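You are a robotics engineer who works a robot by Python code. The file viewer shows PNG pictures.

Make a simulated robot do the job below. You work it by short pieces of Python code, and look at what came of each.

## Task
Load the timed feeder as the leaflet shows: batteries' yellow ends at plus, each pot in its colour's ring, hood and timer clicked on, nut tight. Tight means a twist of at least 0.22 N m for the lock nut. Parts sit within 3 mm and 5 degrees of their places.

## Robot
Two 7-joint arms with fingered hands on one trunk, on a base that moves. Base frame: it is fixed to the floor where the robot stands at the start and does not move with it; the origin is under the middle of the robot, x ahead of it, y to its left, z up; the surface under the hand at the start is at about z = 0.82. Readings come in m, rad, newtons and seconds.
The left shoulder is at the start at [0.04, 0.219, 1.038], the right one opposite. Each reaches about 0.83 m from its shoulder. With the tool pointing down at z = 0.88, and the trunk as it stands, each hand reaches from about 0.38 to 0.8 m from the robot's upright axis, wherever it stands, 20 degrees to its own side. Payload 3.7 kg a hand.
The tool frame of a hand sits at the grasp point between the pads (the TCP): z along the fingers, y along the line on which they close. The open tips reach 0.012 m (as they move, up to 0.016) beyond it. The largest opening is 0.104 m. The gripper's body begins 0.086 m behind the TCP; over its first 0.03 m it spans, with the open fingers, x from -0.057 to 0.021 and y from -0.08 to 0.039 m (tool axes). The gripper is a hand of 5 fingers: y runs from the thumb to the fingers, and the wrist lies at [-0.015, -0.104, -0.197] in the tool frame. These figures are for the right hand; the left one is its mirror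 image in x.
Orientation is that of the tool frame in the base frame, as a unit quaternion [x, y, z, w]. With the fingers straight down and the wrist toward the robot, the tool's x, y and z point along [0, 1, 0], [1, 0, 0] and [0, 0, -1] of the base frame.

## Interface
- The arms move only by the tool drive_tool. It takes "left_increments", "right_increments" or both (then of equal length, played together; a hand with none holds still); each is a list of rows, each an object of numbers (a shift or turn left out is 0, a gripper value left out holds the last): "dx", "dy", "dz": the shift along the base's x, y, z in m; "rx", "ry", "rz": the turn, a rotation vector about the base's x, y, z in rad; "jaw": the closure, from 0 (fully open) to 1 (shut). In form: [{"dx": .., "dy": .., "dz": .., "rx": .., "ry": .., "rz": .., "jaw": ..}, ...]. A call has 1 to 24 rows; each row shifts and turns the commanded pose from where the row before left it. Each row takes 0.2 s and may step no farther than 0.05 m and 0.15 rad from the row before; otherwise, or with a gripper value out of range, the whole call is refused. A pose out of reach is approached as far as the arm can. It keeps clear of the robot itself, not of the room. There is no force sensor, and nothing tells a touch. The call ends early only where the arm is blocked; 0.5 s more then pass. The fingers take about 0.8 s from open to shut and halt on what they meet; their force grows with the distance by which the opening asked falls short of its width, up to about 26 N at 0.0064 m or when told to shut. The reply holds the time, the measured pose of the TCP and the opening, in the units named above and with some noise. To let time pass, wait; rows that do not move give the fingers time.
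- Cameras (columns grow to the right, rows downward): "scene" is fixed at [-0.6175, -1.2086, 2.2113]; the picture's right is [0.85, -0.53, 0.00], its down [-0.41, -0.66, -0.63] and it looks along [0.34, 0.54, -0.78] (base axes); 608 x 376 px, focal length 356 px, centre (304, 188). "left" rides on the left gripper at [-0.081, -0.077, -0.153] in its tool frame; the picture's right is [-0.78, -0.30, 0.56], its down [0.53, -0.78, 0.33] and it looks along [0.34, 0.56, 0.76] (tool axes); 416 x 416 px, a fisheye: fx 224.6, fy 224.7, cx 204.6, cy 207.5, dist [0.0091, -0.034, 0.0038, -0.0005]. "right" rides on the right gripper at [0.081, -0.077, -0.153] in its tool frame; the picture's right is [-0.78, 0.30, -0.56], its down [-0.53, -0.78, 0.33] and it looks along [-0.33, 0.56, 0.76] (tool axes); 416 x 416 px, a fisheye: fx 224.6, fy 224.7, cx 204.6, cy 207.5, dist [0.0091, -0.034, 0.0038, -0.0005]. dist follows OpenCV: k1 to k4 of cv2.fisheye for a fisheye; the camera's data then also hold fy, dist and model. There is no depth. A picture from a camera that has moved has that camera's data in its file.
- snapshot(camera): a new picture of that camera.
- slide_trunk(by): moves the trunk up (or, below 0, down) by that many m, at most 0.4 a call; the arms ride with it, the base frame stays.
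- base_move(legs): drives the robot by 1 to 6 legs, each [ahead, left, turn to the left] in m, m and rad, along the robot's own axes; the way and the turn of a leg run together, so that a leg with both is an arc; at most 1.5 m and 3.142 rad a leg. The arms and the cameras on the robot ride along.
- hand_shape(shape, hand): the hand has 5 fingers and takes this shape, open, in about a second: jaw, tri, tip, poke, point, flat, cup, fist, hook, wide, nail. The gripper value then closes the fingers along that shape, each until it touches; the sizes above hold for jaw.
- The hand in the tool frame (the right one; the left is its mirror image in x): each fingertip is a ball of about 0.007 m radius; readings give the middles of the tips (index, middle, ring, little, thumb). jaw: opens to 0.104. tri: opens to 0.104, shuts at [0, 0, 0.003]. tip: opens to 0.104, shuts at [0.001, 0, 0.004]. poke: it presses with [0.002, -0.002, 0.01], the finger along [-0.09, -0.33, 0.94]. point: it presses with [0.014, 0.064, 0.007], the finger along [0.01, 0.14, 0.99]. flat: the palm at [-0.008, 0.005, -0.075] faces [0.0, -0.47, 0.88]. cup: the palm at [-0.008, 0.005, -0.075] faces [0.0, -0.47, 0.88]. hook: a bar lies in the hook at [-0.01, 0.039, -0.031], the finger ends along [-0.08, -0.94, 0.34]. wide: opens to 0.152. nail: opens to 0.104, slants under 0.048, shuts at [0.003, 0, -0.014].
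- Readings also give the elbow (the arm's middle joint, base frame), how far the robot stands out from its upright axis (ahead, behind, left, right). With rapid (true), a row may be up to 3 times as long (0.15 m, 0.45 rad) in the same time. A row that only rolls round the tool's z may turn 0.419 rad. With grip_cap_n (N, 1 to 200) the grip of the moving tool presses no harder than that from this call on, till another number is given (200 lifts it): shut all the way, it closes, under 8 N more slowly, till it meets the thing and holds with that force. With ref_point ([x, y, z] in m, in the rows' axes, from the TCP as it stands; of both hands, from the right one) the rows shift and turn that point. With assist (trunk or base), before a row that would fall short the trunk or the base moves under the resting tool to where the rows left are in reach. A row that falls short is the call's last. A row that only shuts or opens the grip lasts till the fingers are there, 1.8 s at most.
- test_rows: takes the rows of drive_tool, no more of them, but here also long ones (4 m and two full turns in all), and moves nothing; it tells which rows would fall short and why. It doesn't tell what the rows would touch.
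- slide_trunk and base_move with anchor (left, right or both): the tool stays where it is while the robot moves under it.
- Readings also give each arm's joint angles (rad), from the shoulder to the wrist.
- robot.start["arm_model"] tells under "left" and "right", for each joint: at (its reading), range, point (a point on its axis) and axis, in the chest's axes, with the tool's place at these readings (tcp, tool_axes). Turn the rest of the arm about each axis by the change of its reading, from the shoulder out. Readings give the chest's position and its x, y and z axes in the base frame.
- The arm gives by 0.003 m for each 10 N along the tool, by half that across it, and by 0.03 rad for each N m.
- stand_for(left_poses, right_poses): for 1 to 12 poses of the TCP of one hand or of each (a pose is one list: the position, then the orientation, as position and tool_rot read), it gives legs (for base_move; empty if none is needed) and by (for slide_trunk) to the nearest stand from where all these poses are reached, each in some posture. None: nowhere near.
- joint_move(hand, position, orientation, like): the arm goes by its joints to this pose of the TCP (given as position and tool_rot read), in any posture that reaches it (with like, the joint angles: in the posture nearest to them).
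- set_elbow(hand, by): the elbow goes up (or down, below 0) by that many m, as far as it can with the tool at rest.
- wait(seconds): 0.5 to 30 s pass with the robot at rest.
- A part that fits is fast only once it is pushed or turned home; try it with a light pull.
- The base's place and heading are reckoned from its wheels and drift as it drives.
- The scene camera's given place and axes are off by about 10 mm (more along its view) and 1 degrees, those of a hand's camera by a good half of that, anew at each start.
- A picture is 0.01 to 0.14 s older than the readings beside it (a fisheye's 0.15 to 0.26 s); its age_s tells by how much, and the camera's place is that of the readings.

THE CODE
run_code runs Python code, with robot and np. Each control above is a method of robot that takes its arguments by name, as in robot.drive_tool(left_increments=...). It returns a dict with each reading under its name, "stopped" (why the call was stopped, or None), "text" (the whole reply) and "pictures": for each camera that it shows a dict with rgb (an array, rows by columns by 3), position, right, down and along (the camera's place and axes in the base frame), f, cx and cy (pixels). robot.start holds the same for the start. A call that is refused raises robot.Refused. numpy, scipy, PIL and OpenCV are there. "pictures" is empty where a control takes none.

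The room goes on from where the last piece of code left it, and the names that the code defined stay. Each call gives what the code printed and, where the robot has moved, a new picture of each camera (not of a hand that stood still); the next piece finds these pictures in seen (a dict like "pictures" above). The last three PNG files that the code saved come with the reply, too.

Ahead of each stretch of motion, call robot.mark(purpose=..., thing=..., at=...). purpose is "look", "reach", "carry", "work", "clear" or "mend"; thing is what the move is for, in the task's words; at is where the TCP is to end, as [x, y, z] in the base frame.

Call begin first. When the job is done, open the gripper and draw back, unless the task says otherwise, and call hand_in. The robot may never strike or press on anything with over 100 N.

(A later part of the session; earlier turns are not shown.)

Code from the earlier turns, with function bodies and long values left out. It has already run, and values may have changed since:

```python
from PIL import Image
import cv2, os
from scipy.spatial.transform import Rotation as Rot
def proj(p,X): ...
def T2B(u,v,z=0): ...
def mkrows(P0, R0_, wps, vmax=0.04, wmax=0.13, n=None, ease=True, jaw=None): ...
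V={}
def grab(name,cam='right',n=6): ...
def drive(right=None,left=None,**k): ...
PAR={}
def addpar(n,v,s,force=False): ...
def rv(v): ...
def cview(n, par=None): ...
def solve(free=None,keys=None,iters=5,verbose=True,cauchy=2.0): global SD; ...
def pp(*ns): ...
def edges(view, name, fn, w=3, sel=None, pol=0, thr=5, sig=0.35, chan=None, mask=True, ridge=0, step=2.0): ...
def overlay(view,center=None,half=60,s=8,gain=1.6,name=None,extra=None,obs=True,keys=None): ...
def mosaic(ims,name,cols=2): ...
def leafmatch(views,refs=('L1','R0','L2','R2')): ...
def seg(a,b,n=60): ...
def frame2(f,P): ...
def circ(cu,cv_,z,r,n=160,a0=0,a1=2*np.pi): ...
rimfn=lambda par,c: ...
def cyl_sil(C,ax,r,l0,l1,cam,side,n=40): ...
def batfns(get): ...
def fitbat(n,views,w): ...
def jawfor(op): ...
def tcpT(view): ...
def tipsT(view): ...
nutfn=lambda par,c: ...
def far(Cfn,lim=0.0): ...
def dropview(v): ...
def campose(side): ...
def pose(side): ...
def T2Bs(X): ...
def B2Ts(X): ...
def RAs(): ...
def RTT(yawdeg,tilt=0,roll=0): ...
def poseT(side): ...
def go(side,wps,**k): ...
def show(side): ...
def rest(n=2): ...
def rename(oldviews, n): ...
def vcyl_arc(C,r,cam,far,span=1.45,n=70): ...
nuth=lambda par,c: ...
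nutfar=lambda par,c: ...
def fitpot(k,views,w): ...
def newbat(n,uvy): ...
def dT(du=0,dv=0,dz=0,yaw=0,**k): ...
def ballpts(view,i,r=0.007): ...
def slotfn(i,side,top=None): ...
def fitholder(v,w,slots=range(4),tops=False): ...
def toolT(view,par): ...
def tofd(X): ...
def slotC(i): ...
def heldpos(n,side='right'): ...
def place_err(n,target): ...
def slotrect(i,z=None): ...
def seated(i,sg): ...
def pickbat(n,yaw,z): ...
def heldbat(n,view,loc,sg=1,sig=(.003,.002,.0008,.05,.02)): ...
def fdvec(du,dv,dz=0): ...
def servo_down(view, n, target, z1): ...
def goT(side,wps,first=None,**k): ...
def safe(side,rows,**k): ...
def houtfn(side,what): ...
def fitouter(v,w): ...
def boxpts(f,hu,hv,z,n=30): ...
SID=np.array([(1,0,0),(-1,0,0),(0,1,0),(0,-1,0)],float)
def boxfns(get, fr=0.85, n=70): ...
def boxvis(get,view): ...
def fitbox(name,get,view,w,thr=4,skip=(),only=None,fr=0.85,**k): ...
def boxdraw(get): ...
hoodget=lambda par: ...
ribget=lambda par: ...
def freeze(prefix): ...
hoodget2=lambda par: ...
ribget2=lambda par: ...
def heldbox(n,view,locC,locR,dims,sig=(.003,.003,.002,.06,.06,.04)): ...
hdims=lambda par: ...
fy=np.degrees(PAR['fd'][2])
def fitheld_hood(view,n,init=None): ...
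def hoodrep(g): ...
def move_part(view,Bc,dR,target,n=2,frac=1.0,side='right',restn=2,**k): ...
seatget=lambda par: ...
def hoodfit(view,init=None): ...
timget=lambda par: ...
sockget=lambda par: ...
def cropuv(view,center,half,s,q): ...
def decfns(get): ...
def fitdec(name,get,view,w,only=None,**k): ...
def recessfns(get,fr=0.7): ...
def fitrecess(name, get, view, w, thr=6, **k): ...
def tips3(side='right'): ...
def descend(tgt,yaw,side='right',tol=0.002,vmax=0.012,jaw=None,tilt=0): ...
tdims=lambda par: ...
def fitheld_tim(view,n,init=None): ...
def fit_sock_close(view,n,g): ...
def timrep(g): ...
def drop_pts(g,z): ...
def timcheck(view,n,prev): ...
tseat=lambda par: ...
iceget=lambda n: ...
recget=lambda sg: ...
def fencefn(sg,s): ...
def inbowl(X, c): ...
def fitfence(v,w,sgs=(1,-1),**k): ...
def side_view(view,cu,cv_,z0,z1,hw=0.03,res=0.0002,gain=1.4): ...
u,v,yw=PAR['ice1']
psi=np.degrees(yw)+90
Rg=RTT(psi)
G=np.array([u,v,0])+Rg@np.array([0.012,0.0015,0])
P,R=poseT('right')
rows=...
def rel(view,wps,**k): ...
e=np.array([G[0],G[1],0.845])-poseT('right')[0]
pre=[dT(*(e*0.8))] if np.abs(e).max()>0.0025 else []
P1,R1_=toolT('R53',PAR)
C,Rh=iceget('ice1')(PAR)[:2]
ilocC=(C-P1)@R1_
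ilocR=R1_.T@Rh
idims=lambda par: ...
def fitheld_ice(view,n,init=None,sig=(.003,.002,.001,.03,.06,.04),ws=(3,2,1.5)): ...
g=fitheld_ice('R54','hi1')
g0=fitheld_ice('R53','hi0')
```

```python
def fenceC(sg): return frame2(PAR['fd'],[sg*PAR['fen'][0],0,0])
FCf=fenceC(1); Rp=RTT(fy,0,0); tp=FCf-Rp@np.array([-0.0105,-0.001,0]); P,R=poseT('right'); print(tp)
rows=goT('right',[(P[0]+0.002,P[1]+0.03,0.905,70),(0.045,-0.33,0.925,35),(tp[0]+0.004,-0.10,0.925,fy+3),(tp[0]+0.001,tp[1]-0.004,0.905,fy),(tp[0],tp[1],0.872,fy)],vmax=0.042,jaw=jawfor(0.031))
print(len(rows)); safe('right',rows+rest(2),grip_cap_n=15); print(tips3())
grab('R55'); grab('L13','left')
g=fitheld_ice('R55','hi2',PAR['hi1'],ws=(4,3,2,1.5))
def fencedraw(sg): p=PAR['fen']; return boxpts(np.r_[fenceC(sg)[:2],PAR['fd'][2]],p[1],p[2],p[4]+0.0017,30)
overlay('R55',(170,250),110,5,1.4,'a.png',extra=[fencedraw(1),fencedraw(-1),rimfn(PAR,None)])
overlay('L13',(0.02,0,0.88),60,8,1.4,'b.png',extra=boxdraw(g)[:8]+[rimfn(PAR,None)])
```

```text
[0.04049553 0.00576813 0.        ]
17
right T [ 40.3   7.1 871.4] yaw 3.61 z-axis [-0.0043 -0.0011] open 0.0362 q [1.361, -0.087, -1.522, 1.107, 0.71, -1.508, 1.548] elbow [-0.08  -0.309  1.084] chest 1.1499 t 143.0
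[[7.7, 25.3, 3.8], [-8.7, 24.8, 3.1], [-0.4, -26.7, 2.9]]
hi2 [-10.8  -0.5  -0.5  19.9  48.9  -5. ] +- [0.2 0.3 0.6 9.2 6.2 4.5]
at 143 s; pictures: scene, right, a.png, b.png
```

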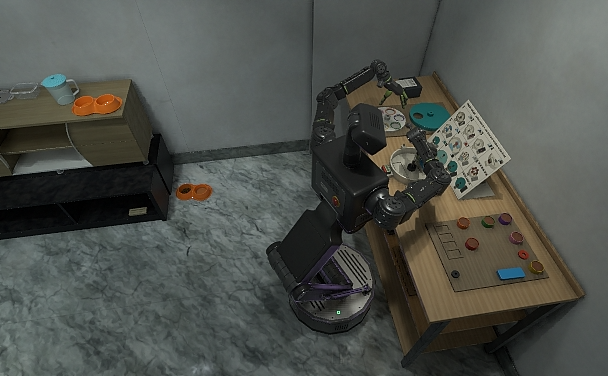

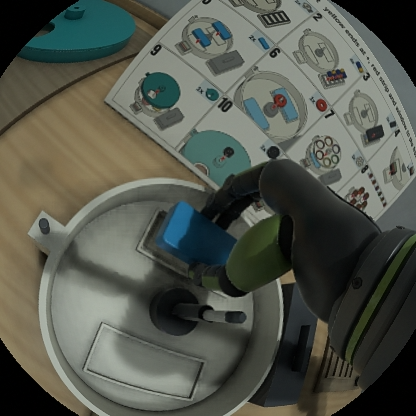

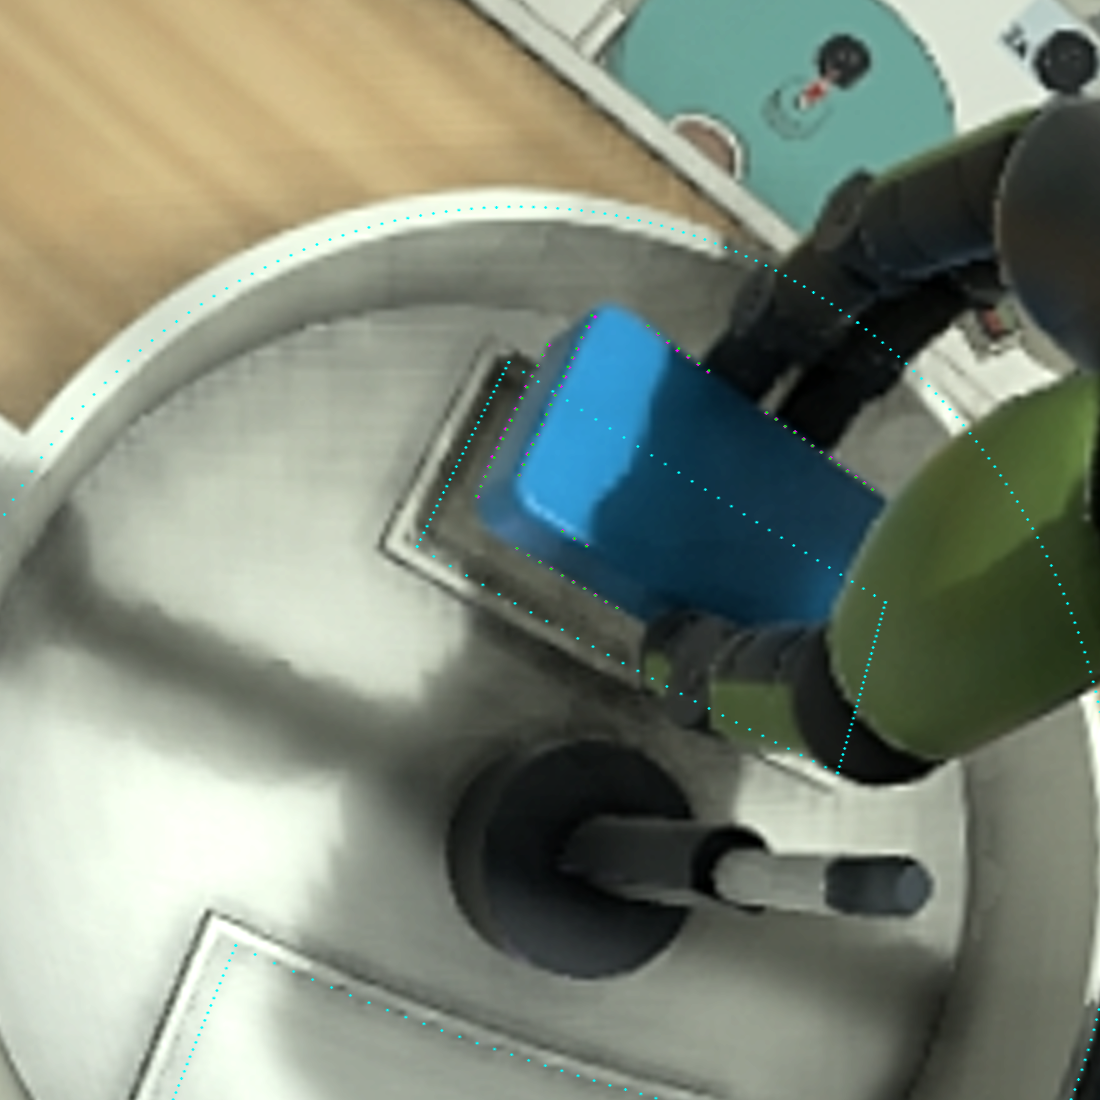

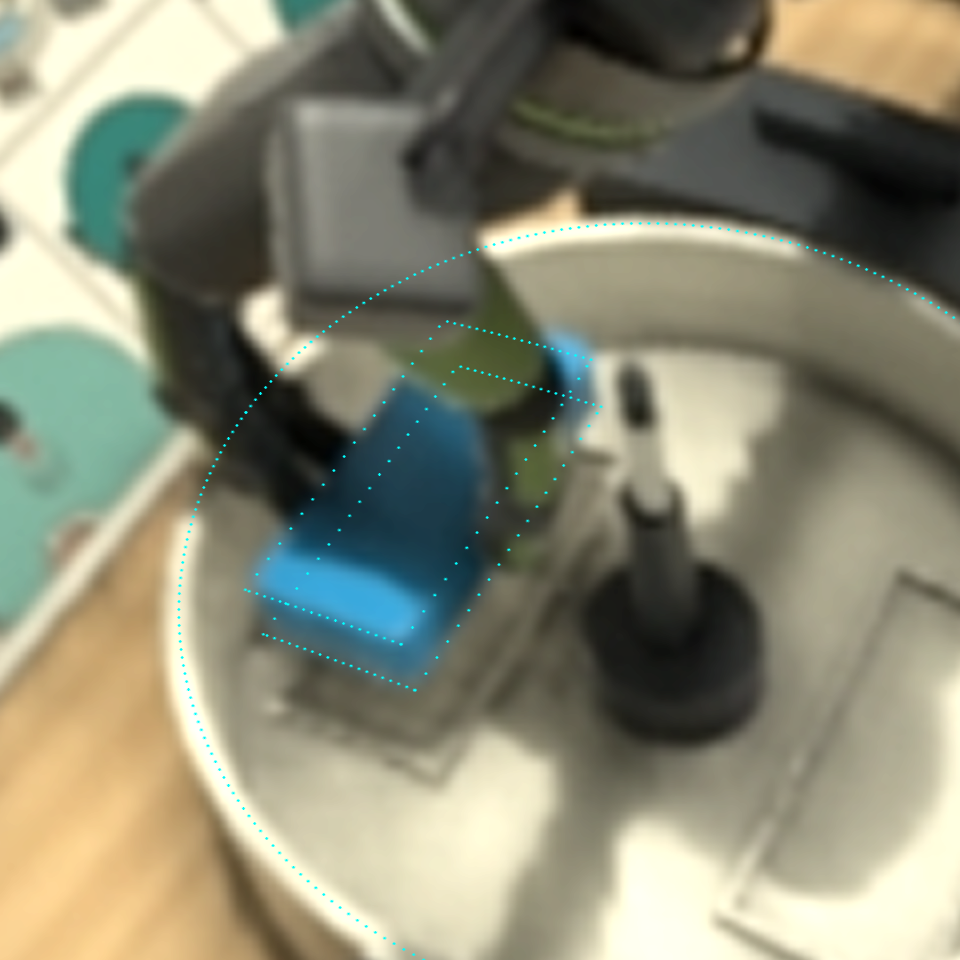

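```python
addpar('rimw',[0.003],.001); addpar('fent',[0.835],.002)
rimo=lambda par,c:frame2(par['fd'],circ(0,0,par['rim'][1],par['rim'][0]+par['rimw'][0],400))
rimi=lambda par,c:frame2(par['fd'],circ(0,0,par['rim'][1],par['rim'][0]-par['rimw'][0],400))
def notab(X,c): P=tofd(X); return ~((P[:,1]>0.09)&(np.abs(P[:,0])<0.022))
def fitrim(v,w,sel=None,**k):
    s=(lambda X,c:notab(X,c)&(sel(X,c) if sel else True))
    edges(v,'rimo',rimo,w=w,pol=-1*RPOL,thr=10,sel=s,step=3,**k); edges(v,'rimi',rimi,w=w,pol=1*RPOL,thr=10,sel=s,step=3,**k)
# polarity: find which side is the left normal
c=cview('R55'); uv=proj(c,rimo(PAR,c)); t=uv[101]-uv[99]; nrm=np.array([t[1],-t[0]]); RPOL=int(np.sign(nrm@(uv[100]-proj(c,rimi(PAR,c))[100]))); print(RPOL)
def fentop(sg,s):
    def f(par,c):
        p=par['fen']; nn=SID[s]; mid=np.array([sg*p[0],0,par['fent'][0]])+nn*[p[1]+p[3]/2,p[2]+p[3]/2,0]; t=np.array([abs(nn[1])*p[1],abs(nn[0])*p[2],0])*0.9
        return frame2(par['fd'],seg(mid-t,mid+t,60))
    return f
def feninner(sg,s):
    def f(par,c):
        p=par['fen']; nn=SID[s]; mid=np.array([sg*p[0],0,par['fent'][0]])+nn*[p[1],p[2],0]; t=np.array([abs(nn[1])*p[1],abs(nn[0])*p[2],0])*0.9
        return frame2(par['fd'],seg(mid-t,mid+t,60))
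    return f
def fitfence_close(v,w,spec):
    for sg,s,sel in spec: edges(v,'fentop%d%d'%(sg,s),fentop(sg,s),w=w,ridge=1,thr=5,step=2,sel=sel)
left=lambda X,c:tofd(X)[:,1]>0.028
SPEC_far=[(1,2,None),(1,1,left),(-1,0,None),(-1,1,None),(-1,2,None),(-1,3,None)]
for w in (3,2,1.5):
    fitrim('R55',w); leafmatch(['R55']); fitfence_close('R55',w,SPEC_far); fitfence('R55',min(w,2),sgs=(-1,))
    for v in ('R9','R11','R33','R35','R51'): fitrim(v,min(w,2),sel=lambda X,c:(np.abs(tofd(X)[:,1])<0.2))
    solve(free=lambda n:n in('vn_R55','fd','rim','rimw','fen','fent','hold','sock','hout') or n.startswith('vn_R'),verbose=(w<2))
pp('fd','rim','rimw','fen','fent','vn_R55')
def icerep(g,sg):
    C,R,a,b,h=g(PAR); Bc=C-R[:,2]*h
    Rf=rv([0,0,PAR['fd'][2]+np.pi/2]); 
    if (Rf[:,0]@R[:,0])<0: Rf=rv([0,0,PAR['fd'][2]-np.pi/2])
    dR=Rot.from_matrix(Rf@R.T).as_rotvec()
    print('bottom centre - fence',((tofd(Bc)-tofd(fenceC(sg)))*1000).round(1).tolist(),'turn needed',np.degrees(dR).round(2))
    return Bc,dR
Bc,dR=icerep(g,1)
overlay('R55',(150,290),125,4,1.4,'a.png')
```

```text
-1
n 14431 median|r| 0.36 out 0.018
fd [-20.4  -8.2  59.4] +- [0.  0.1 0.3]
rim [113.  870.9] +- [0.  0.1]
rimw [2.7] +- [0.]
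fen [ 60.8  21.5  52.3   3.7 832.8] +- [0.1 0.1 0.1 0.2 0.1]
fent [833.7] +- [0.2]
vn_R55 [ 1.4  0.7 -0.1  0.7 -0.6 -1.5] +- [0.2 0.2 0.1 0.7 0.7 0.3]
bottom centre - fence [-0.2, 0.4, 857.4] turn needed [-2.83 -1.67 -0.48]
at 143 s; pictures: a.png
```

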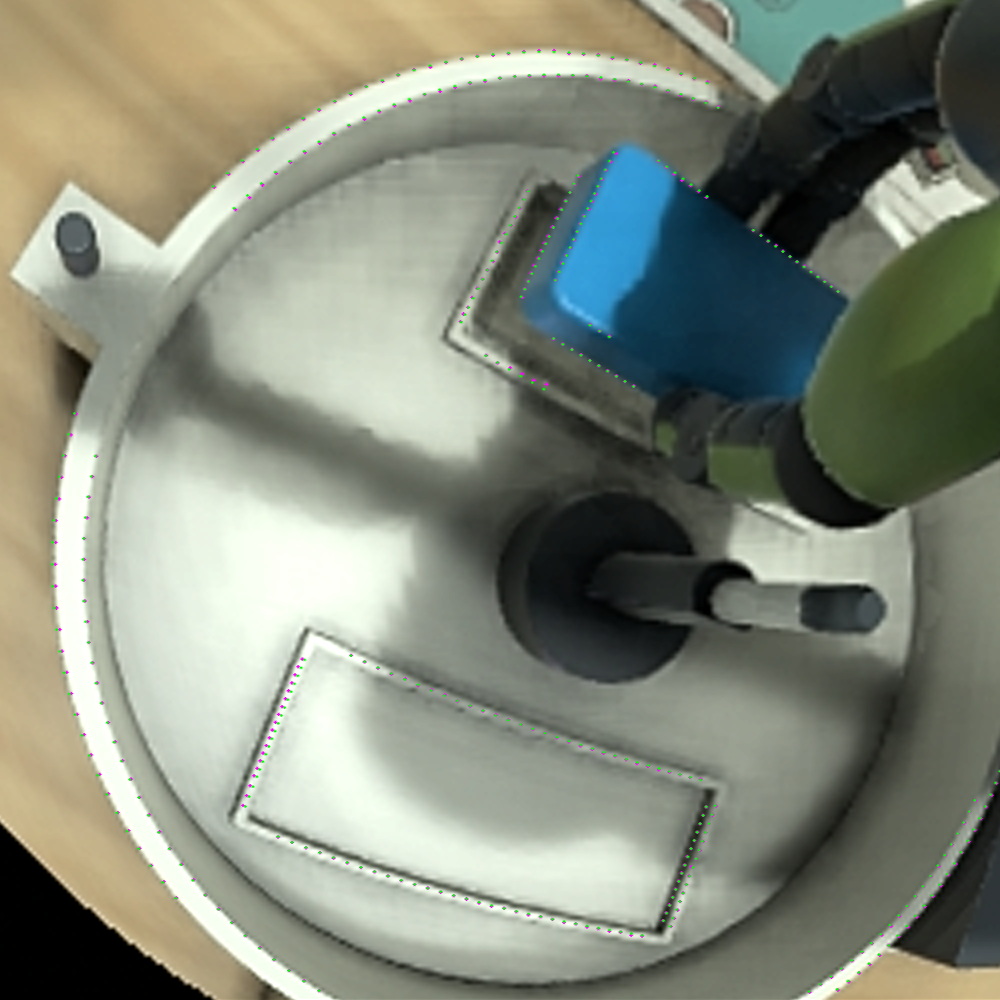

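```python
tg=fenceC(1); tg[2]=0.8395
drive(move_part('R55',Bc,dR*[0.75,0.5,0.5],tg,3)+rest(2)); print(tips3())
def ice_measure(view,n,prev,sg,spec):
    grab(view); g=fitheld_ice(view,n,PAR[prev],sig=(.001,.001,.0007,.02,.03,.02),ws=(2,1.5))
    for w in (3,2,1.5):
        fitrim(view,w); leafmatch([view]); fitfence_close(view,w,spec); solve(free=lambda m:m in('vn_'+view,n),verbose=False)
    pp('vn_'+view); Bc,dR=icerep(g,sg); return g,Bc,dR
g,Bc,dR=ice_measure('R56','hi3','hi2',1,SPEC_far); grab('L14','left')
overlay('R56',(195,255),75,7,1.6,'a.png',extra=[fencedraw(1)])
overlay('L14',(0.02,0,0.87),45,9,1.5,'b.png')
```

```text
right T [ 39.7   6.1 852.5] yaw 3.34 z-axis [ 0.0107 -0.0374] open 0.0362 q [1.335, -0.122, -1.55, 1.052, 0.684, -1.504, 1.545] elbow [-0.089 -0.303  1.078] chest 1.1499 t 144.1
[[8.5, 24.4, 3.9], [-8.7, 24.8, 3.1], [-0.4, -26.7, 2.9]]
hi3 [-10.8  -0.5  -0.2  19.9  60.8  -7.1] +- [0.1 0.3 0.5 8.3 6.1 4.4]
vn_R56 [ 0.9  0.7 -0.4 -0.6 -1.7  0.2] +- [0.2 0.1 0.1 0.6 0.7 0.3]
bottom centre - fence [-1.3, -0.4, 838.3] turn needed [-1.51 -0.91 -0.22]
at 144 s; pictures: scene, right, a.png, b.png
```

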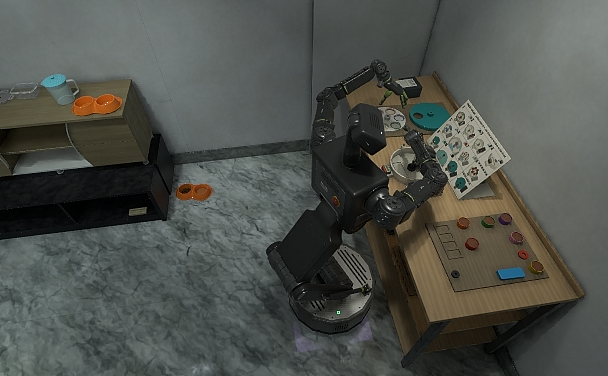

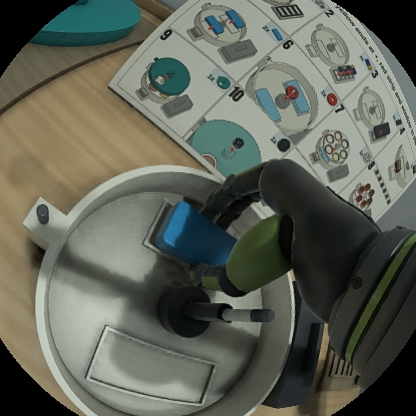

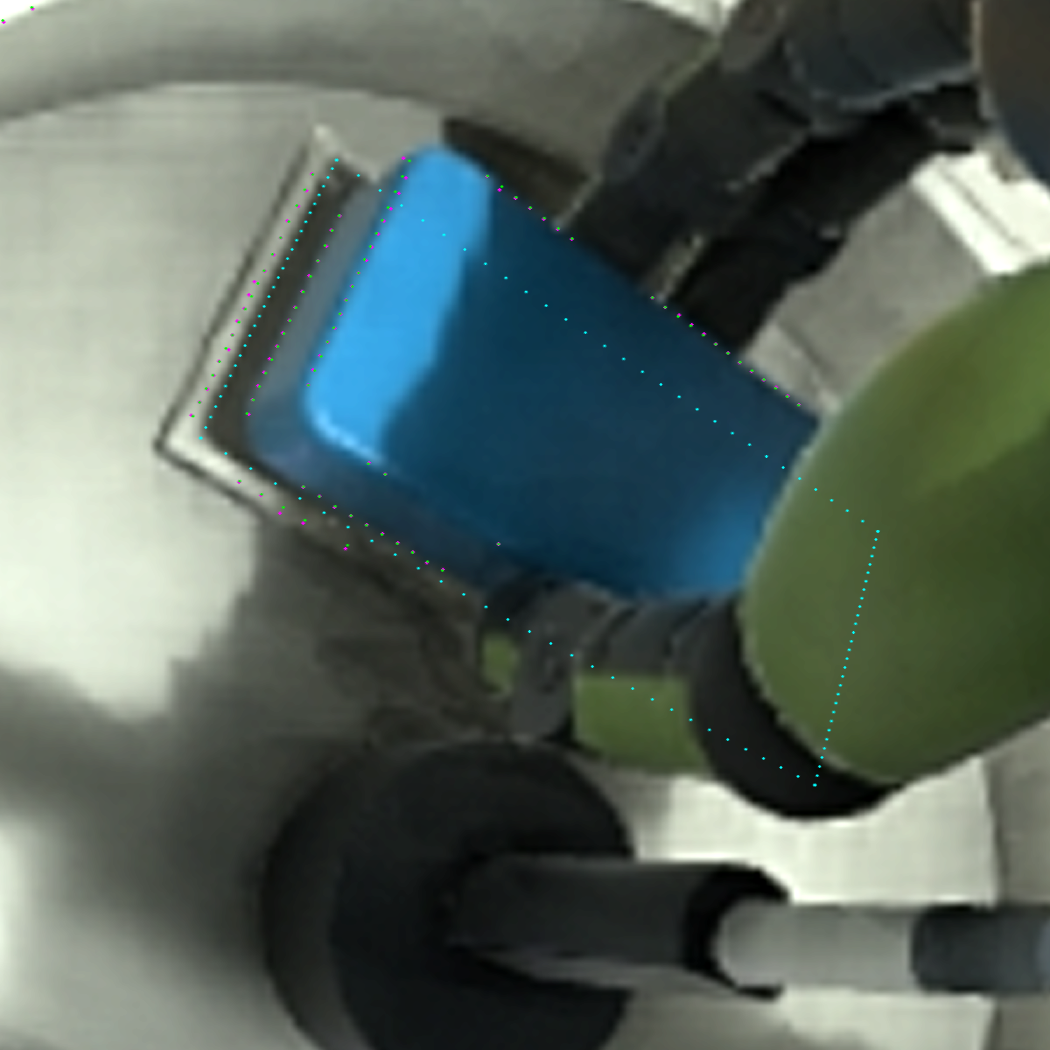

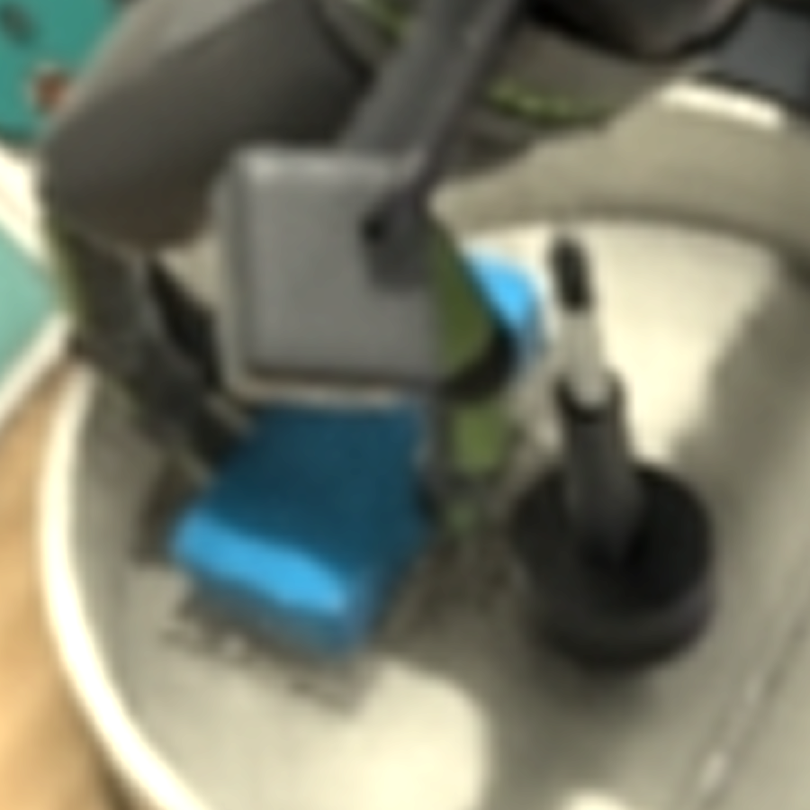

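```python
tg=fenceC(1); tg[2]=0.837
drive(move_part('R56',Bc,dR*[0.4,0.3,0.3],tg,1)+[dT(dz=-0.0025),dT(dz=-0.002)]+rest(2)); print(tips3())
g,Bc,dR=ice_measure('R57','hi4','hi3',1,SPEC_far)
overlay('R57',(195,255),75,7,1.8,'a.png',extra=[fencedraw(1)])
```

```text
right T [ 40.5   7.  850. ] yaw 3.17 z-axis [ 0.0277 -0.0494] open 0.0359 q [1.33, -0.138, -1.562, 1.028, 0.67, -1.501, 1.546] elbow [-0.09  -0.299  1.074] chest 1.1511 t 145.2
[[8.5, 24.4, 3.9], [-10.0, 22.9, 3.6], [-0.4, -26.7, 2.9]]
hi4 [-11.   -1.   -0.1  12.2  57.9   5.6] +- [0.1 0.3 0.5 9.4 6.5 4.8]
vn_R57 [ 0.6  1.1 -0.5 -0.7 -3.3  0. ] +- [0.1 0.1 0.1 0.6 0.7 0.3]
bottom centre - fence [-1.3, 0.3, 835.4] turn needed [-0.75  0.48  0.64]
at 145 s; pictures: scene, right, a.png
```

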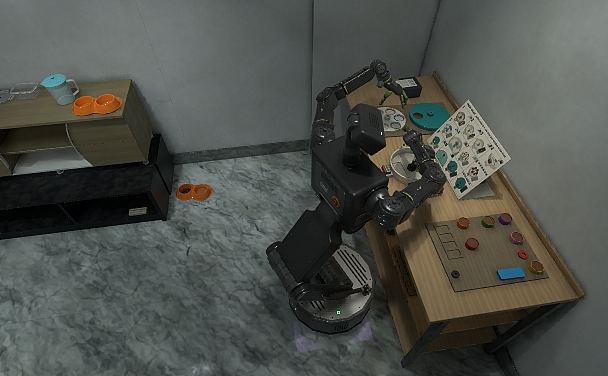

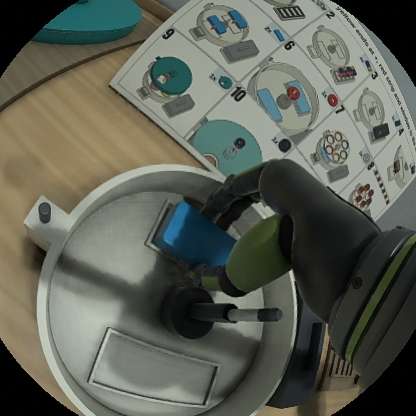

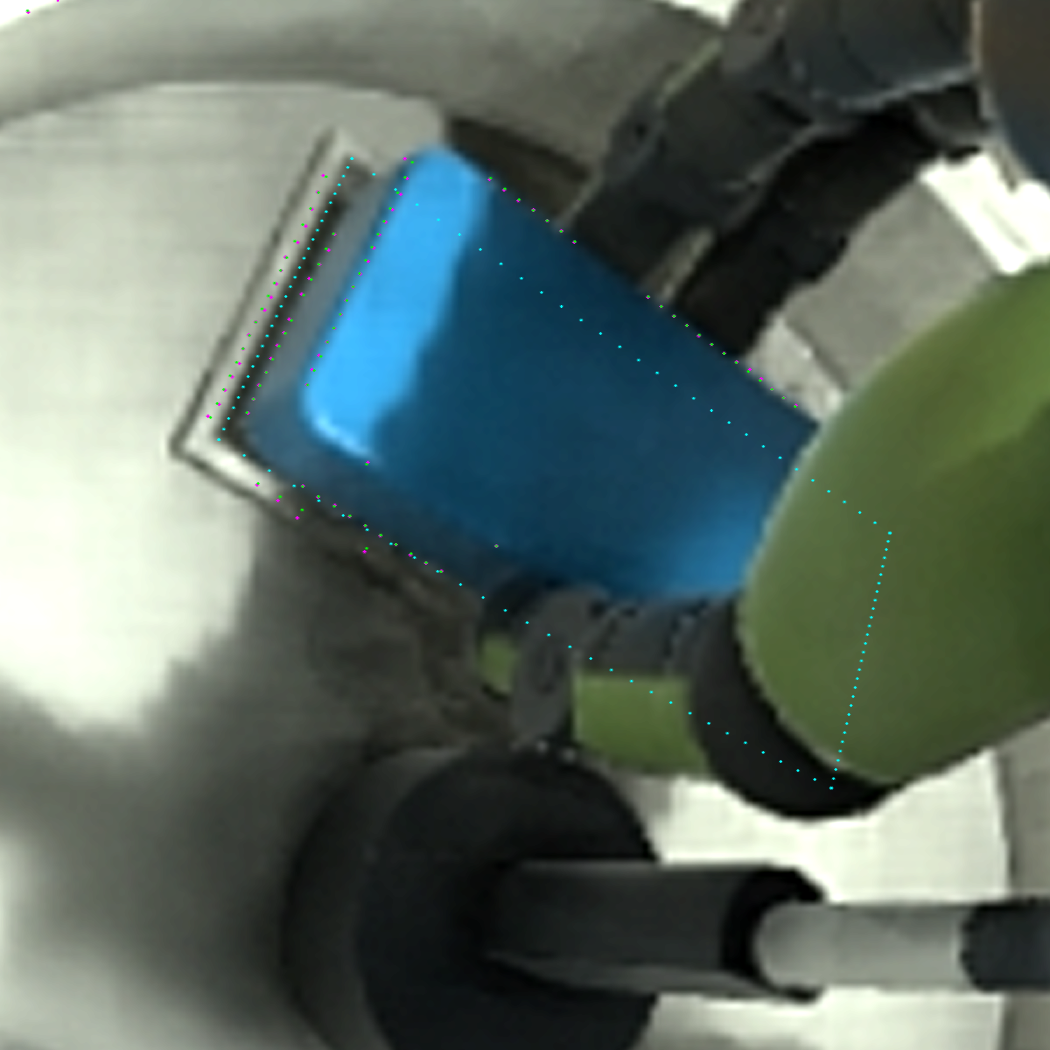

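```python
drive([dT(*fdvec(0.0010,0,0.0025),yaw=0.3),dT(*fdvec(0.0004,0,0.0))]+rest(1)); print(tips3())
g,Bc,dR=ice_measure('R58','hi5','hi4',1,SPEC_far)
e=tofd(Bc)-tofd(fenceC(1))
if abs(e[0])<0.0011:
    drive([dT(*fdvec(-e[0]*0.5,-e[1]*0.5,-0.002)),dT(dz=-0.002)]+rest(2)); print(tips3())
    g,Bc,dR=ice_measure('R59','hi6','hi5',1,SPEC_far)
    overlay('R59',(195,255),75,7,1.8,'a.png',extra=[fencedraw(1)])
```

```text
right T [ 42.6   4.7 849.5] yaw 3.18 z-axis [ 0.0191 -0.0513] open 0.0354 q [1.332, -0.134, -1.557, 1.023, 0.675, -1.497, 1.536] elbow [-0.09  -0.298  1.078] chest 1.1506 t 146.1
[[8.5, 24.4, 3.9], [-9.4, 23.8, 3.6], [-0.4, -26.7, 2.9]]
hi5 [-10.9  -0.6   0.2  15.4  62.1  -4.3] +- [0.1 0.3 0.5 9.4 6.1 4.5]
vn_R58 [-0.2  2.7 -3.1  4.2 -2.9 -0.9] +- [0.1 0.1 0.1 0.6 0.7 0.4]
bottom centre - fence [-1.1, -0.9, 835.8] turn needed [-0.91 -0.02 -0.13]
right T [ 42.8   7.5 849.6] yaw 3.13 z-axis [ 0.0273 -0.0496] open 0.0354 q [1.328, -0.141, -1.56, 1.016, 0.668, -1.494, 1.541] elbow [-0.091 -0.297  1.075] chest 1.1502 t 147.0
[[8.5, 24.4, 3.9], [-9.4, 23.8, 3.6], [-0.4, -26.7, 2.9]]
hi6 [-10.8  -0.9   0.1  10.3  68.9  -2.3] +- [0.1 0.3 0.5 8.5 6.1 4.5]
vn_R59 [ 0.1  4.5 -1.5  1.3 -5.  -4.1] +- [0.2 0.1 0.1 0.6 0.7 0.4]
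bottom centre - fence [-1.7, 0.2, 834.1] turn needed [-1.33  0.46 -0.06]
at 147 s; pictures: scene, a.png
```

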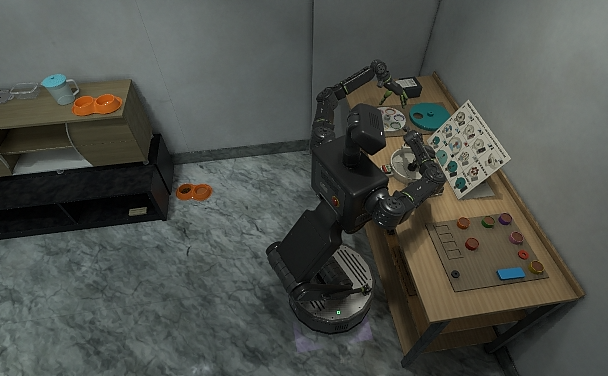

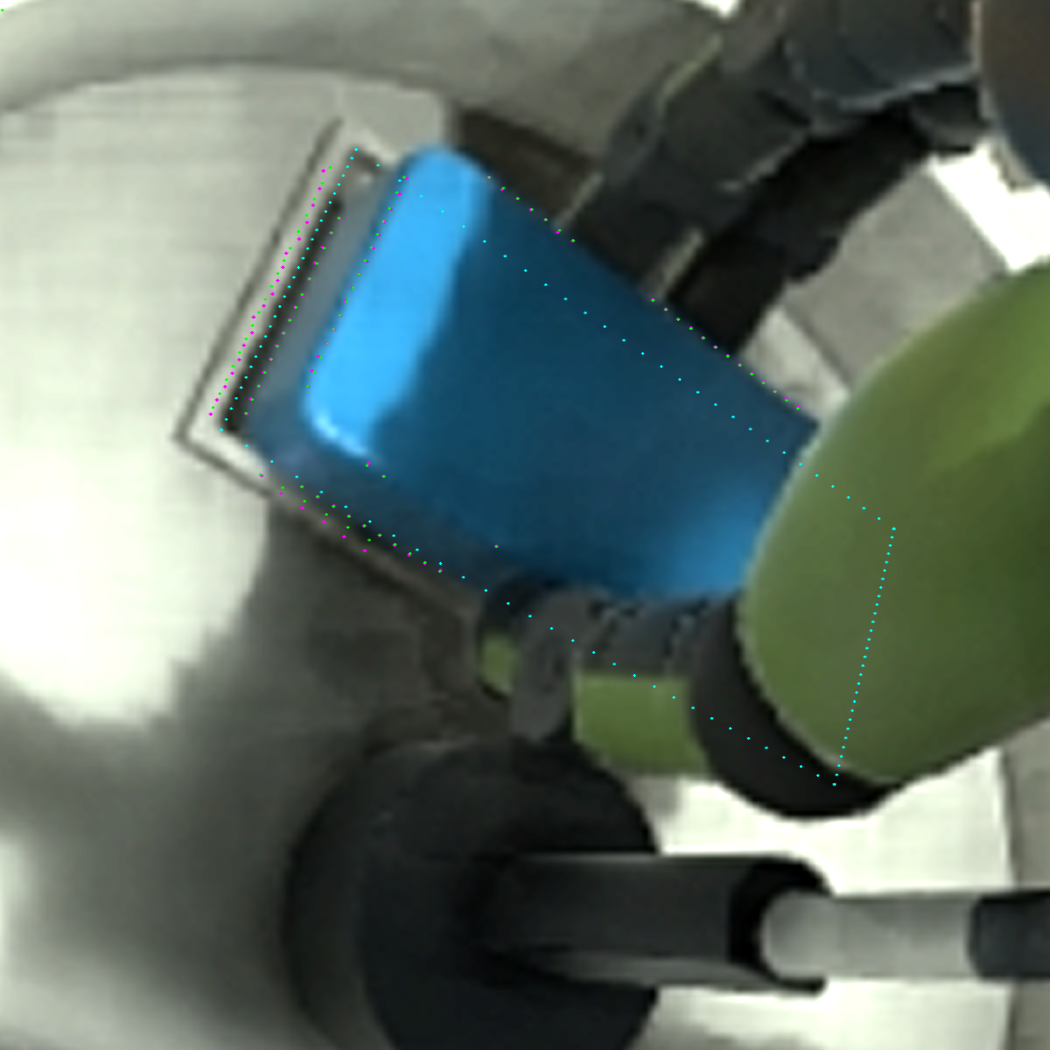

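```python
import inspect
print(list(V.keys()))
print([k for k in PAR if not k.startswith('vn_') and not k.startswith('lp')])
for k in ['vn_R54','vn_R55','vn_R56','vn_R57','vn_R58','vn_R59']:
    if k in PAR: pp(k)
print(SPEC_far)
```

```text
['R0', 'L0', 'R1', 'L1', 'S0', 'S1', 'R2', 'L2', 'R3', 'R3b', 'R4', 'R5', 'R6', 'R7', 'R8', 'R9', 'R10', 'R11', 'L3', 'R12', 'L4', 'R13', 'R14', 'R15', 'R16', 'R17', 'R18', 'R19', 'R20', 'R21', 'R22', 'R23', 'R24', 'R25', 'R26', 'R27', 'R28', 'R29', 'R30', 'R31', 'R32', 'R33', 'L5', 'R34', 'L6', 'R35', 'L7', 'R36_0', 'L8_0', 'R36_1', 'L8_1', 'R36_2', 'L8_2', 'R37', 'R38', 'L9', 'R39', 'L10', 'R40', 'L11', 'R41', 'R42', 'R43', 'L12', 'R44', 'R45', 'R46', 'R47', 'R48', 'R49', 'R50', 'R51', 'R52', 'R53', 'R54', 'R55', 'L13', 'R56', 'L14', 'R57', 'R58', 'R59']
['cam_right', 'cam_left', 'cam_scene', 'stand0', 'stand1', 'lfTL', 'lfTR', 'lfBR', 'lfBL', 'matNL', 'matNR', 'matFL', 'm2NR', 'm2NL', 'plus1', 'plus3', 'plus2', 'plus4', 'sptop', 'leaf', 'fd', 'rim', 'mat', 'bdim', 'bz', 'b0', 'b1', 'b2', 'b3', 'nut0', 'pdim', 'pot_orange', 'pot_red', 'pot_green', 'pot_purple', 'pot_pink', 'pot_yellow', 'nuthole', 'b2m', 'b3m', 'hold', 'hb1', 'hb1b', 'hb1c', 'hb2', 'hb2b', 'b1m', 'hb3', 'hb3b', 'hout', 'plin', 'b0m', 'hb4', 'hb4b', 'hood', 'hdim', 'rib', 'hood2', 'hh1', 'hh2', 'hh3', 'hh4', 'hs_R35', 'hs_R36_0', 'hs_R36_1', 'hs_R36_2', 'hs_R37', 'hs_R38', 'hs_R39', 'hs_R40', 'tim', 'tdim', 'sock', 'tdec', 'ht1', 'ht2', 'ht3', 'ht4', 'ht5', 'ht6', 'ht7', 'ht8', 'ice1', 'ice2', 'idim', 'rec', 'fen', 'hi1', 'hi0', 'hi2', 'rimw', 'fent', 'hi3', 'hi4', 'hi5', 'hi6']
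vn_R54 [ 0. -0. -0.  0.  0.  0.] +- 
vn_R55 [ 1.4  0.7 -0.1  0.7 -0.6 -1.5] +- 
vn_R56 [ 0.9  0.7 -0.4 -0.6 -1.7  0.2] +- 
vn_R57 [ 0.6  1.1 -0.5 -0.7 -3.3  0. ] +- 
vn_R58 [-0.2  2.7 -3.1  4.2 -2.9 -0.9] +- 
vn_R59 [ 0.1  4.5 -1.5  1.3 -5.  -4.1] +- [0.2 0.1 0.1 0.6 0.7 0.4]
[(1, 2, None), (1, 1, <function <lambda> at 0x7f8e85202f20>), (-1, 0, None), (-1, 1, None), (-1, 2, None), (-1, 3, None)]
at 147 s; pictures: none, as the robot has not moved
```

```python
grab('R60'); grab('L15','left'); grab('S2','scene')
print(poseT('right')[0]*1000, poseT('left')[0]*1000)
for n in ['L13','L14','L15']: print(n, V[n]['position'].round(4), V[n]['along'].round(4))
for n in ['R57','R58','R59','R60']: print(n, V[n]['position'].round(4), V[n]['along'].round(4))
a=[cv2.resize(np.clip(V[n]['rgb']*1.3,0,255).astype(np.uint8),None,fx=2,fy=2,interpolation=cv2.INTER_CUBIC) for n in ['L14','L15']]
Image.fromarray(np.hstack(a)).save('a.png')
d=np.clip(128+3*(V['L15']['rgb'].astype(float)-V['L14']['rgb'].astype(float)),0,255).astype(np.uint8)
Image.fromarray(cv2.resize(d,None,fx=2.5,fy=2.5,interpolation=cv2.INTER_CUBIC)).save('b.png')
overlay('R60',name='c.png',obs=False,gain=1.3)
```

```text
[ 42.8088354    7.47320721 849.58066266] [ -72.71326378  269.79552311 1029.1345735 ]
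L13 [ 0.4547 -0.1572  1.1828] [ 0.6344 -0.1222 -0.7634]
L14 [ 0.4546 -0.1572  1.1828] [ 0.6344 -0.1221 -0.7633]
L15 [ 0.4536 -0.157   1.1823] [ 0.6349 -0.1215 -0.7629]
R57 [ 0.5228 -0.3235  0.9965] [ 0.422  -0.5394 -0.7287]
R58 [ 0.5252 -0.3267  0.9966] [ 0.4156 -0.5383 -0.7331]
R59 [ 0.5253 -0.3239  0.9961] [ 0.4213 -0.5398 -0.7288]
R60 [ 0.5253 -0.3239  0.9961] [ 0.4213 -0.5398 -0.7288]
at 147 s; pictures: a.png, b.png, c.png
```

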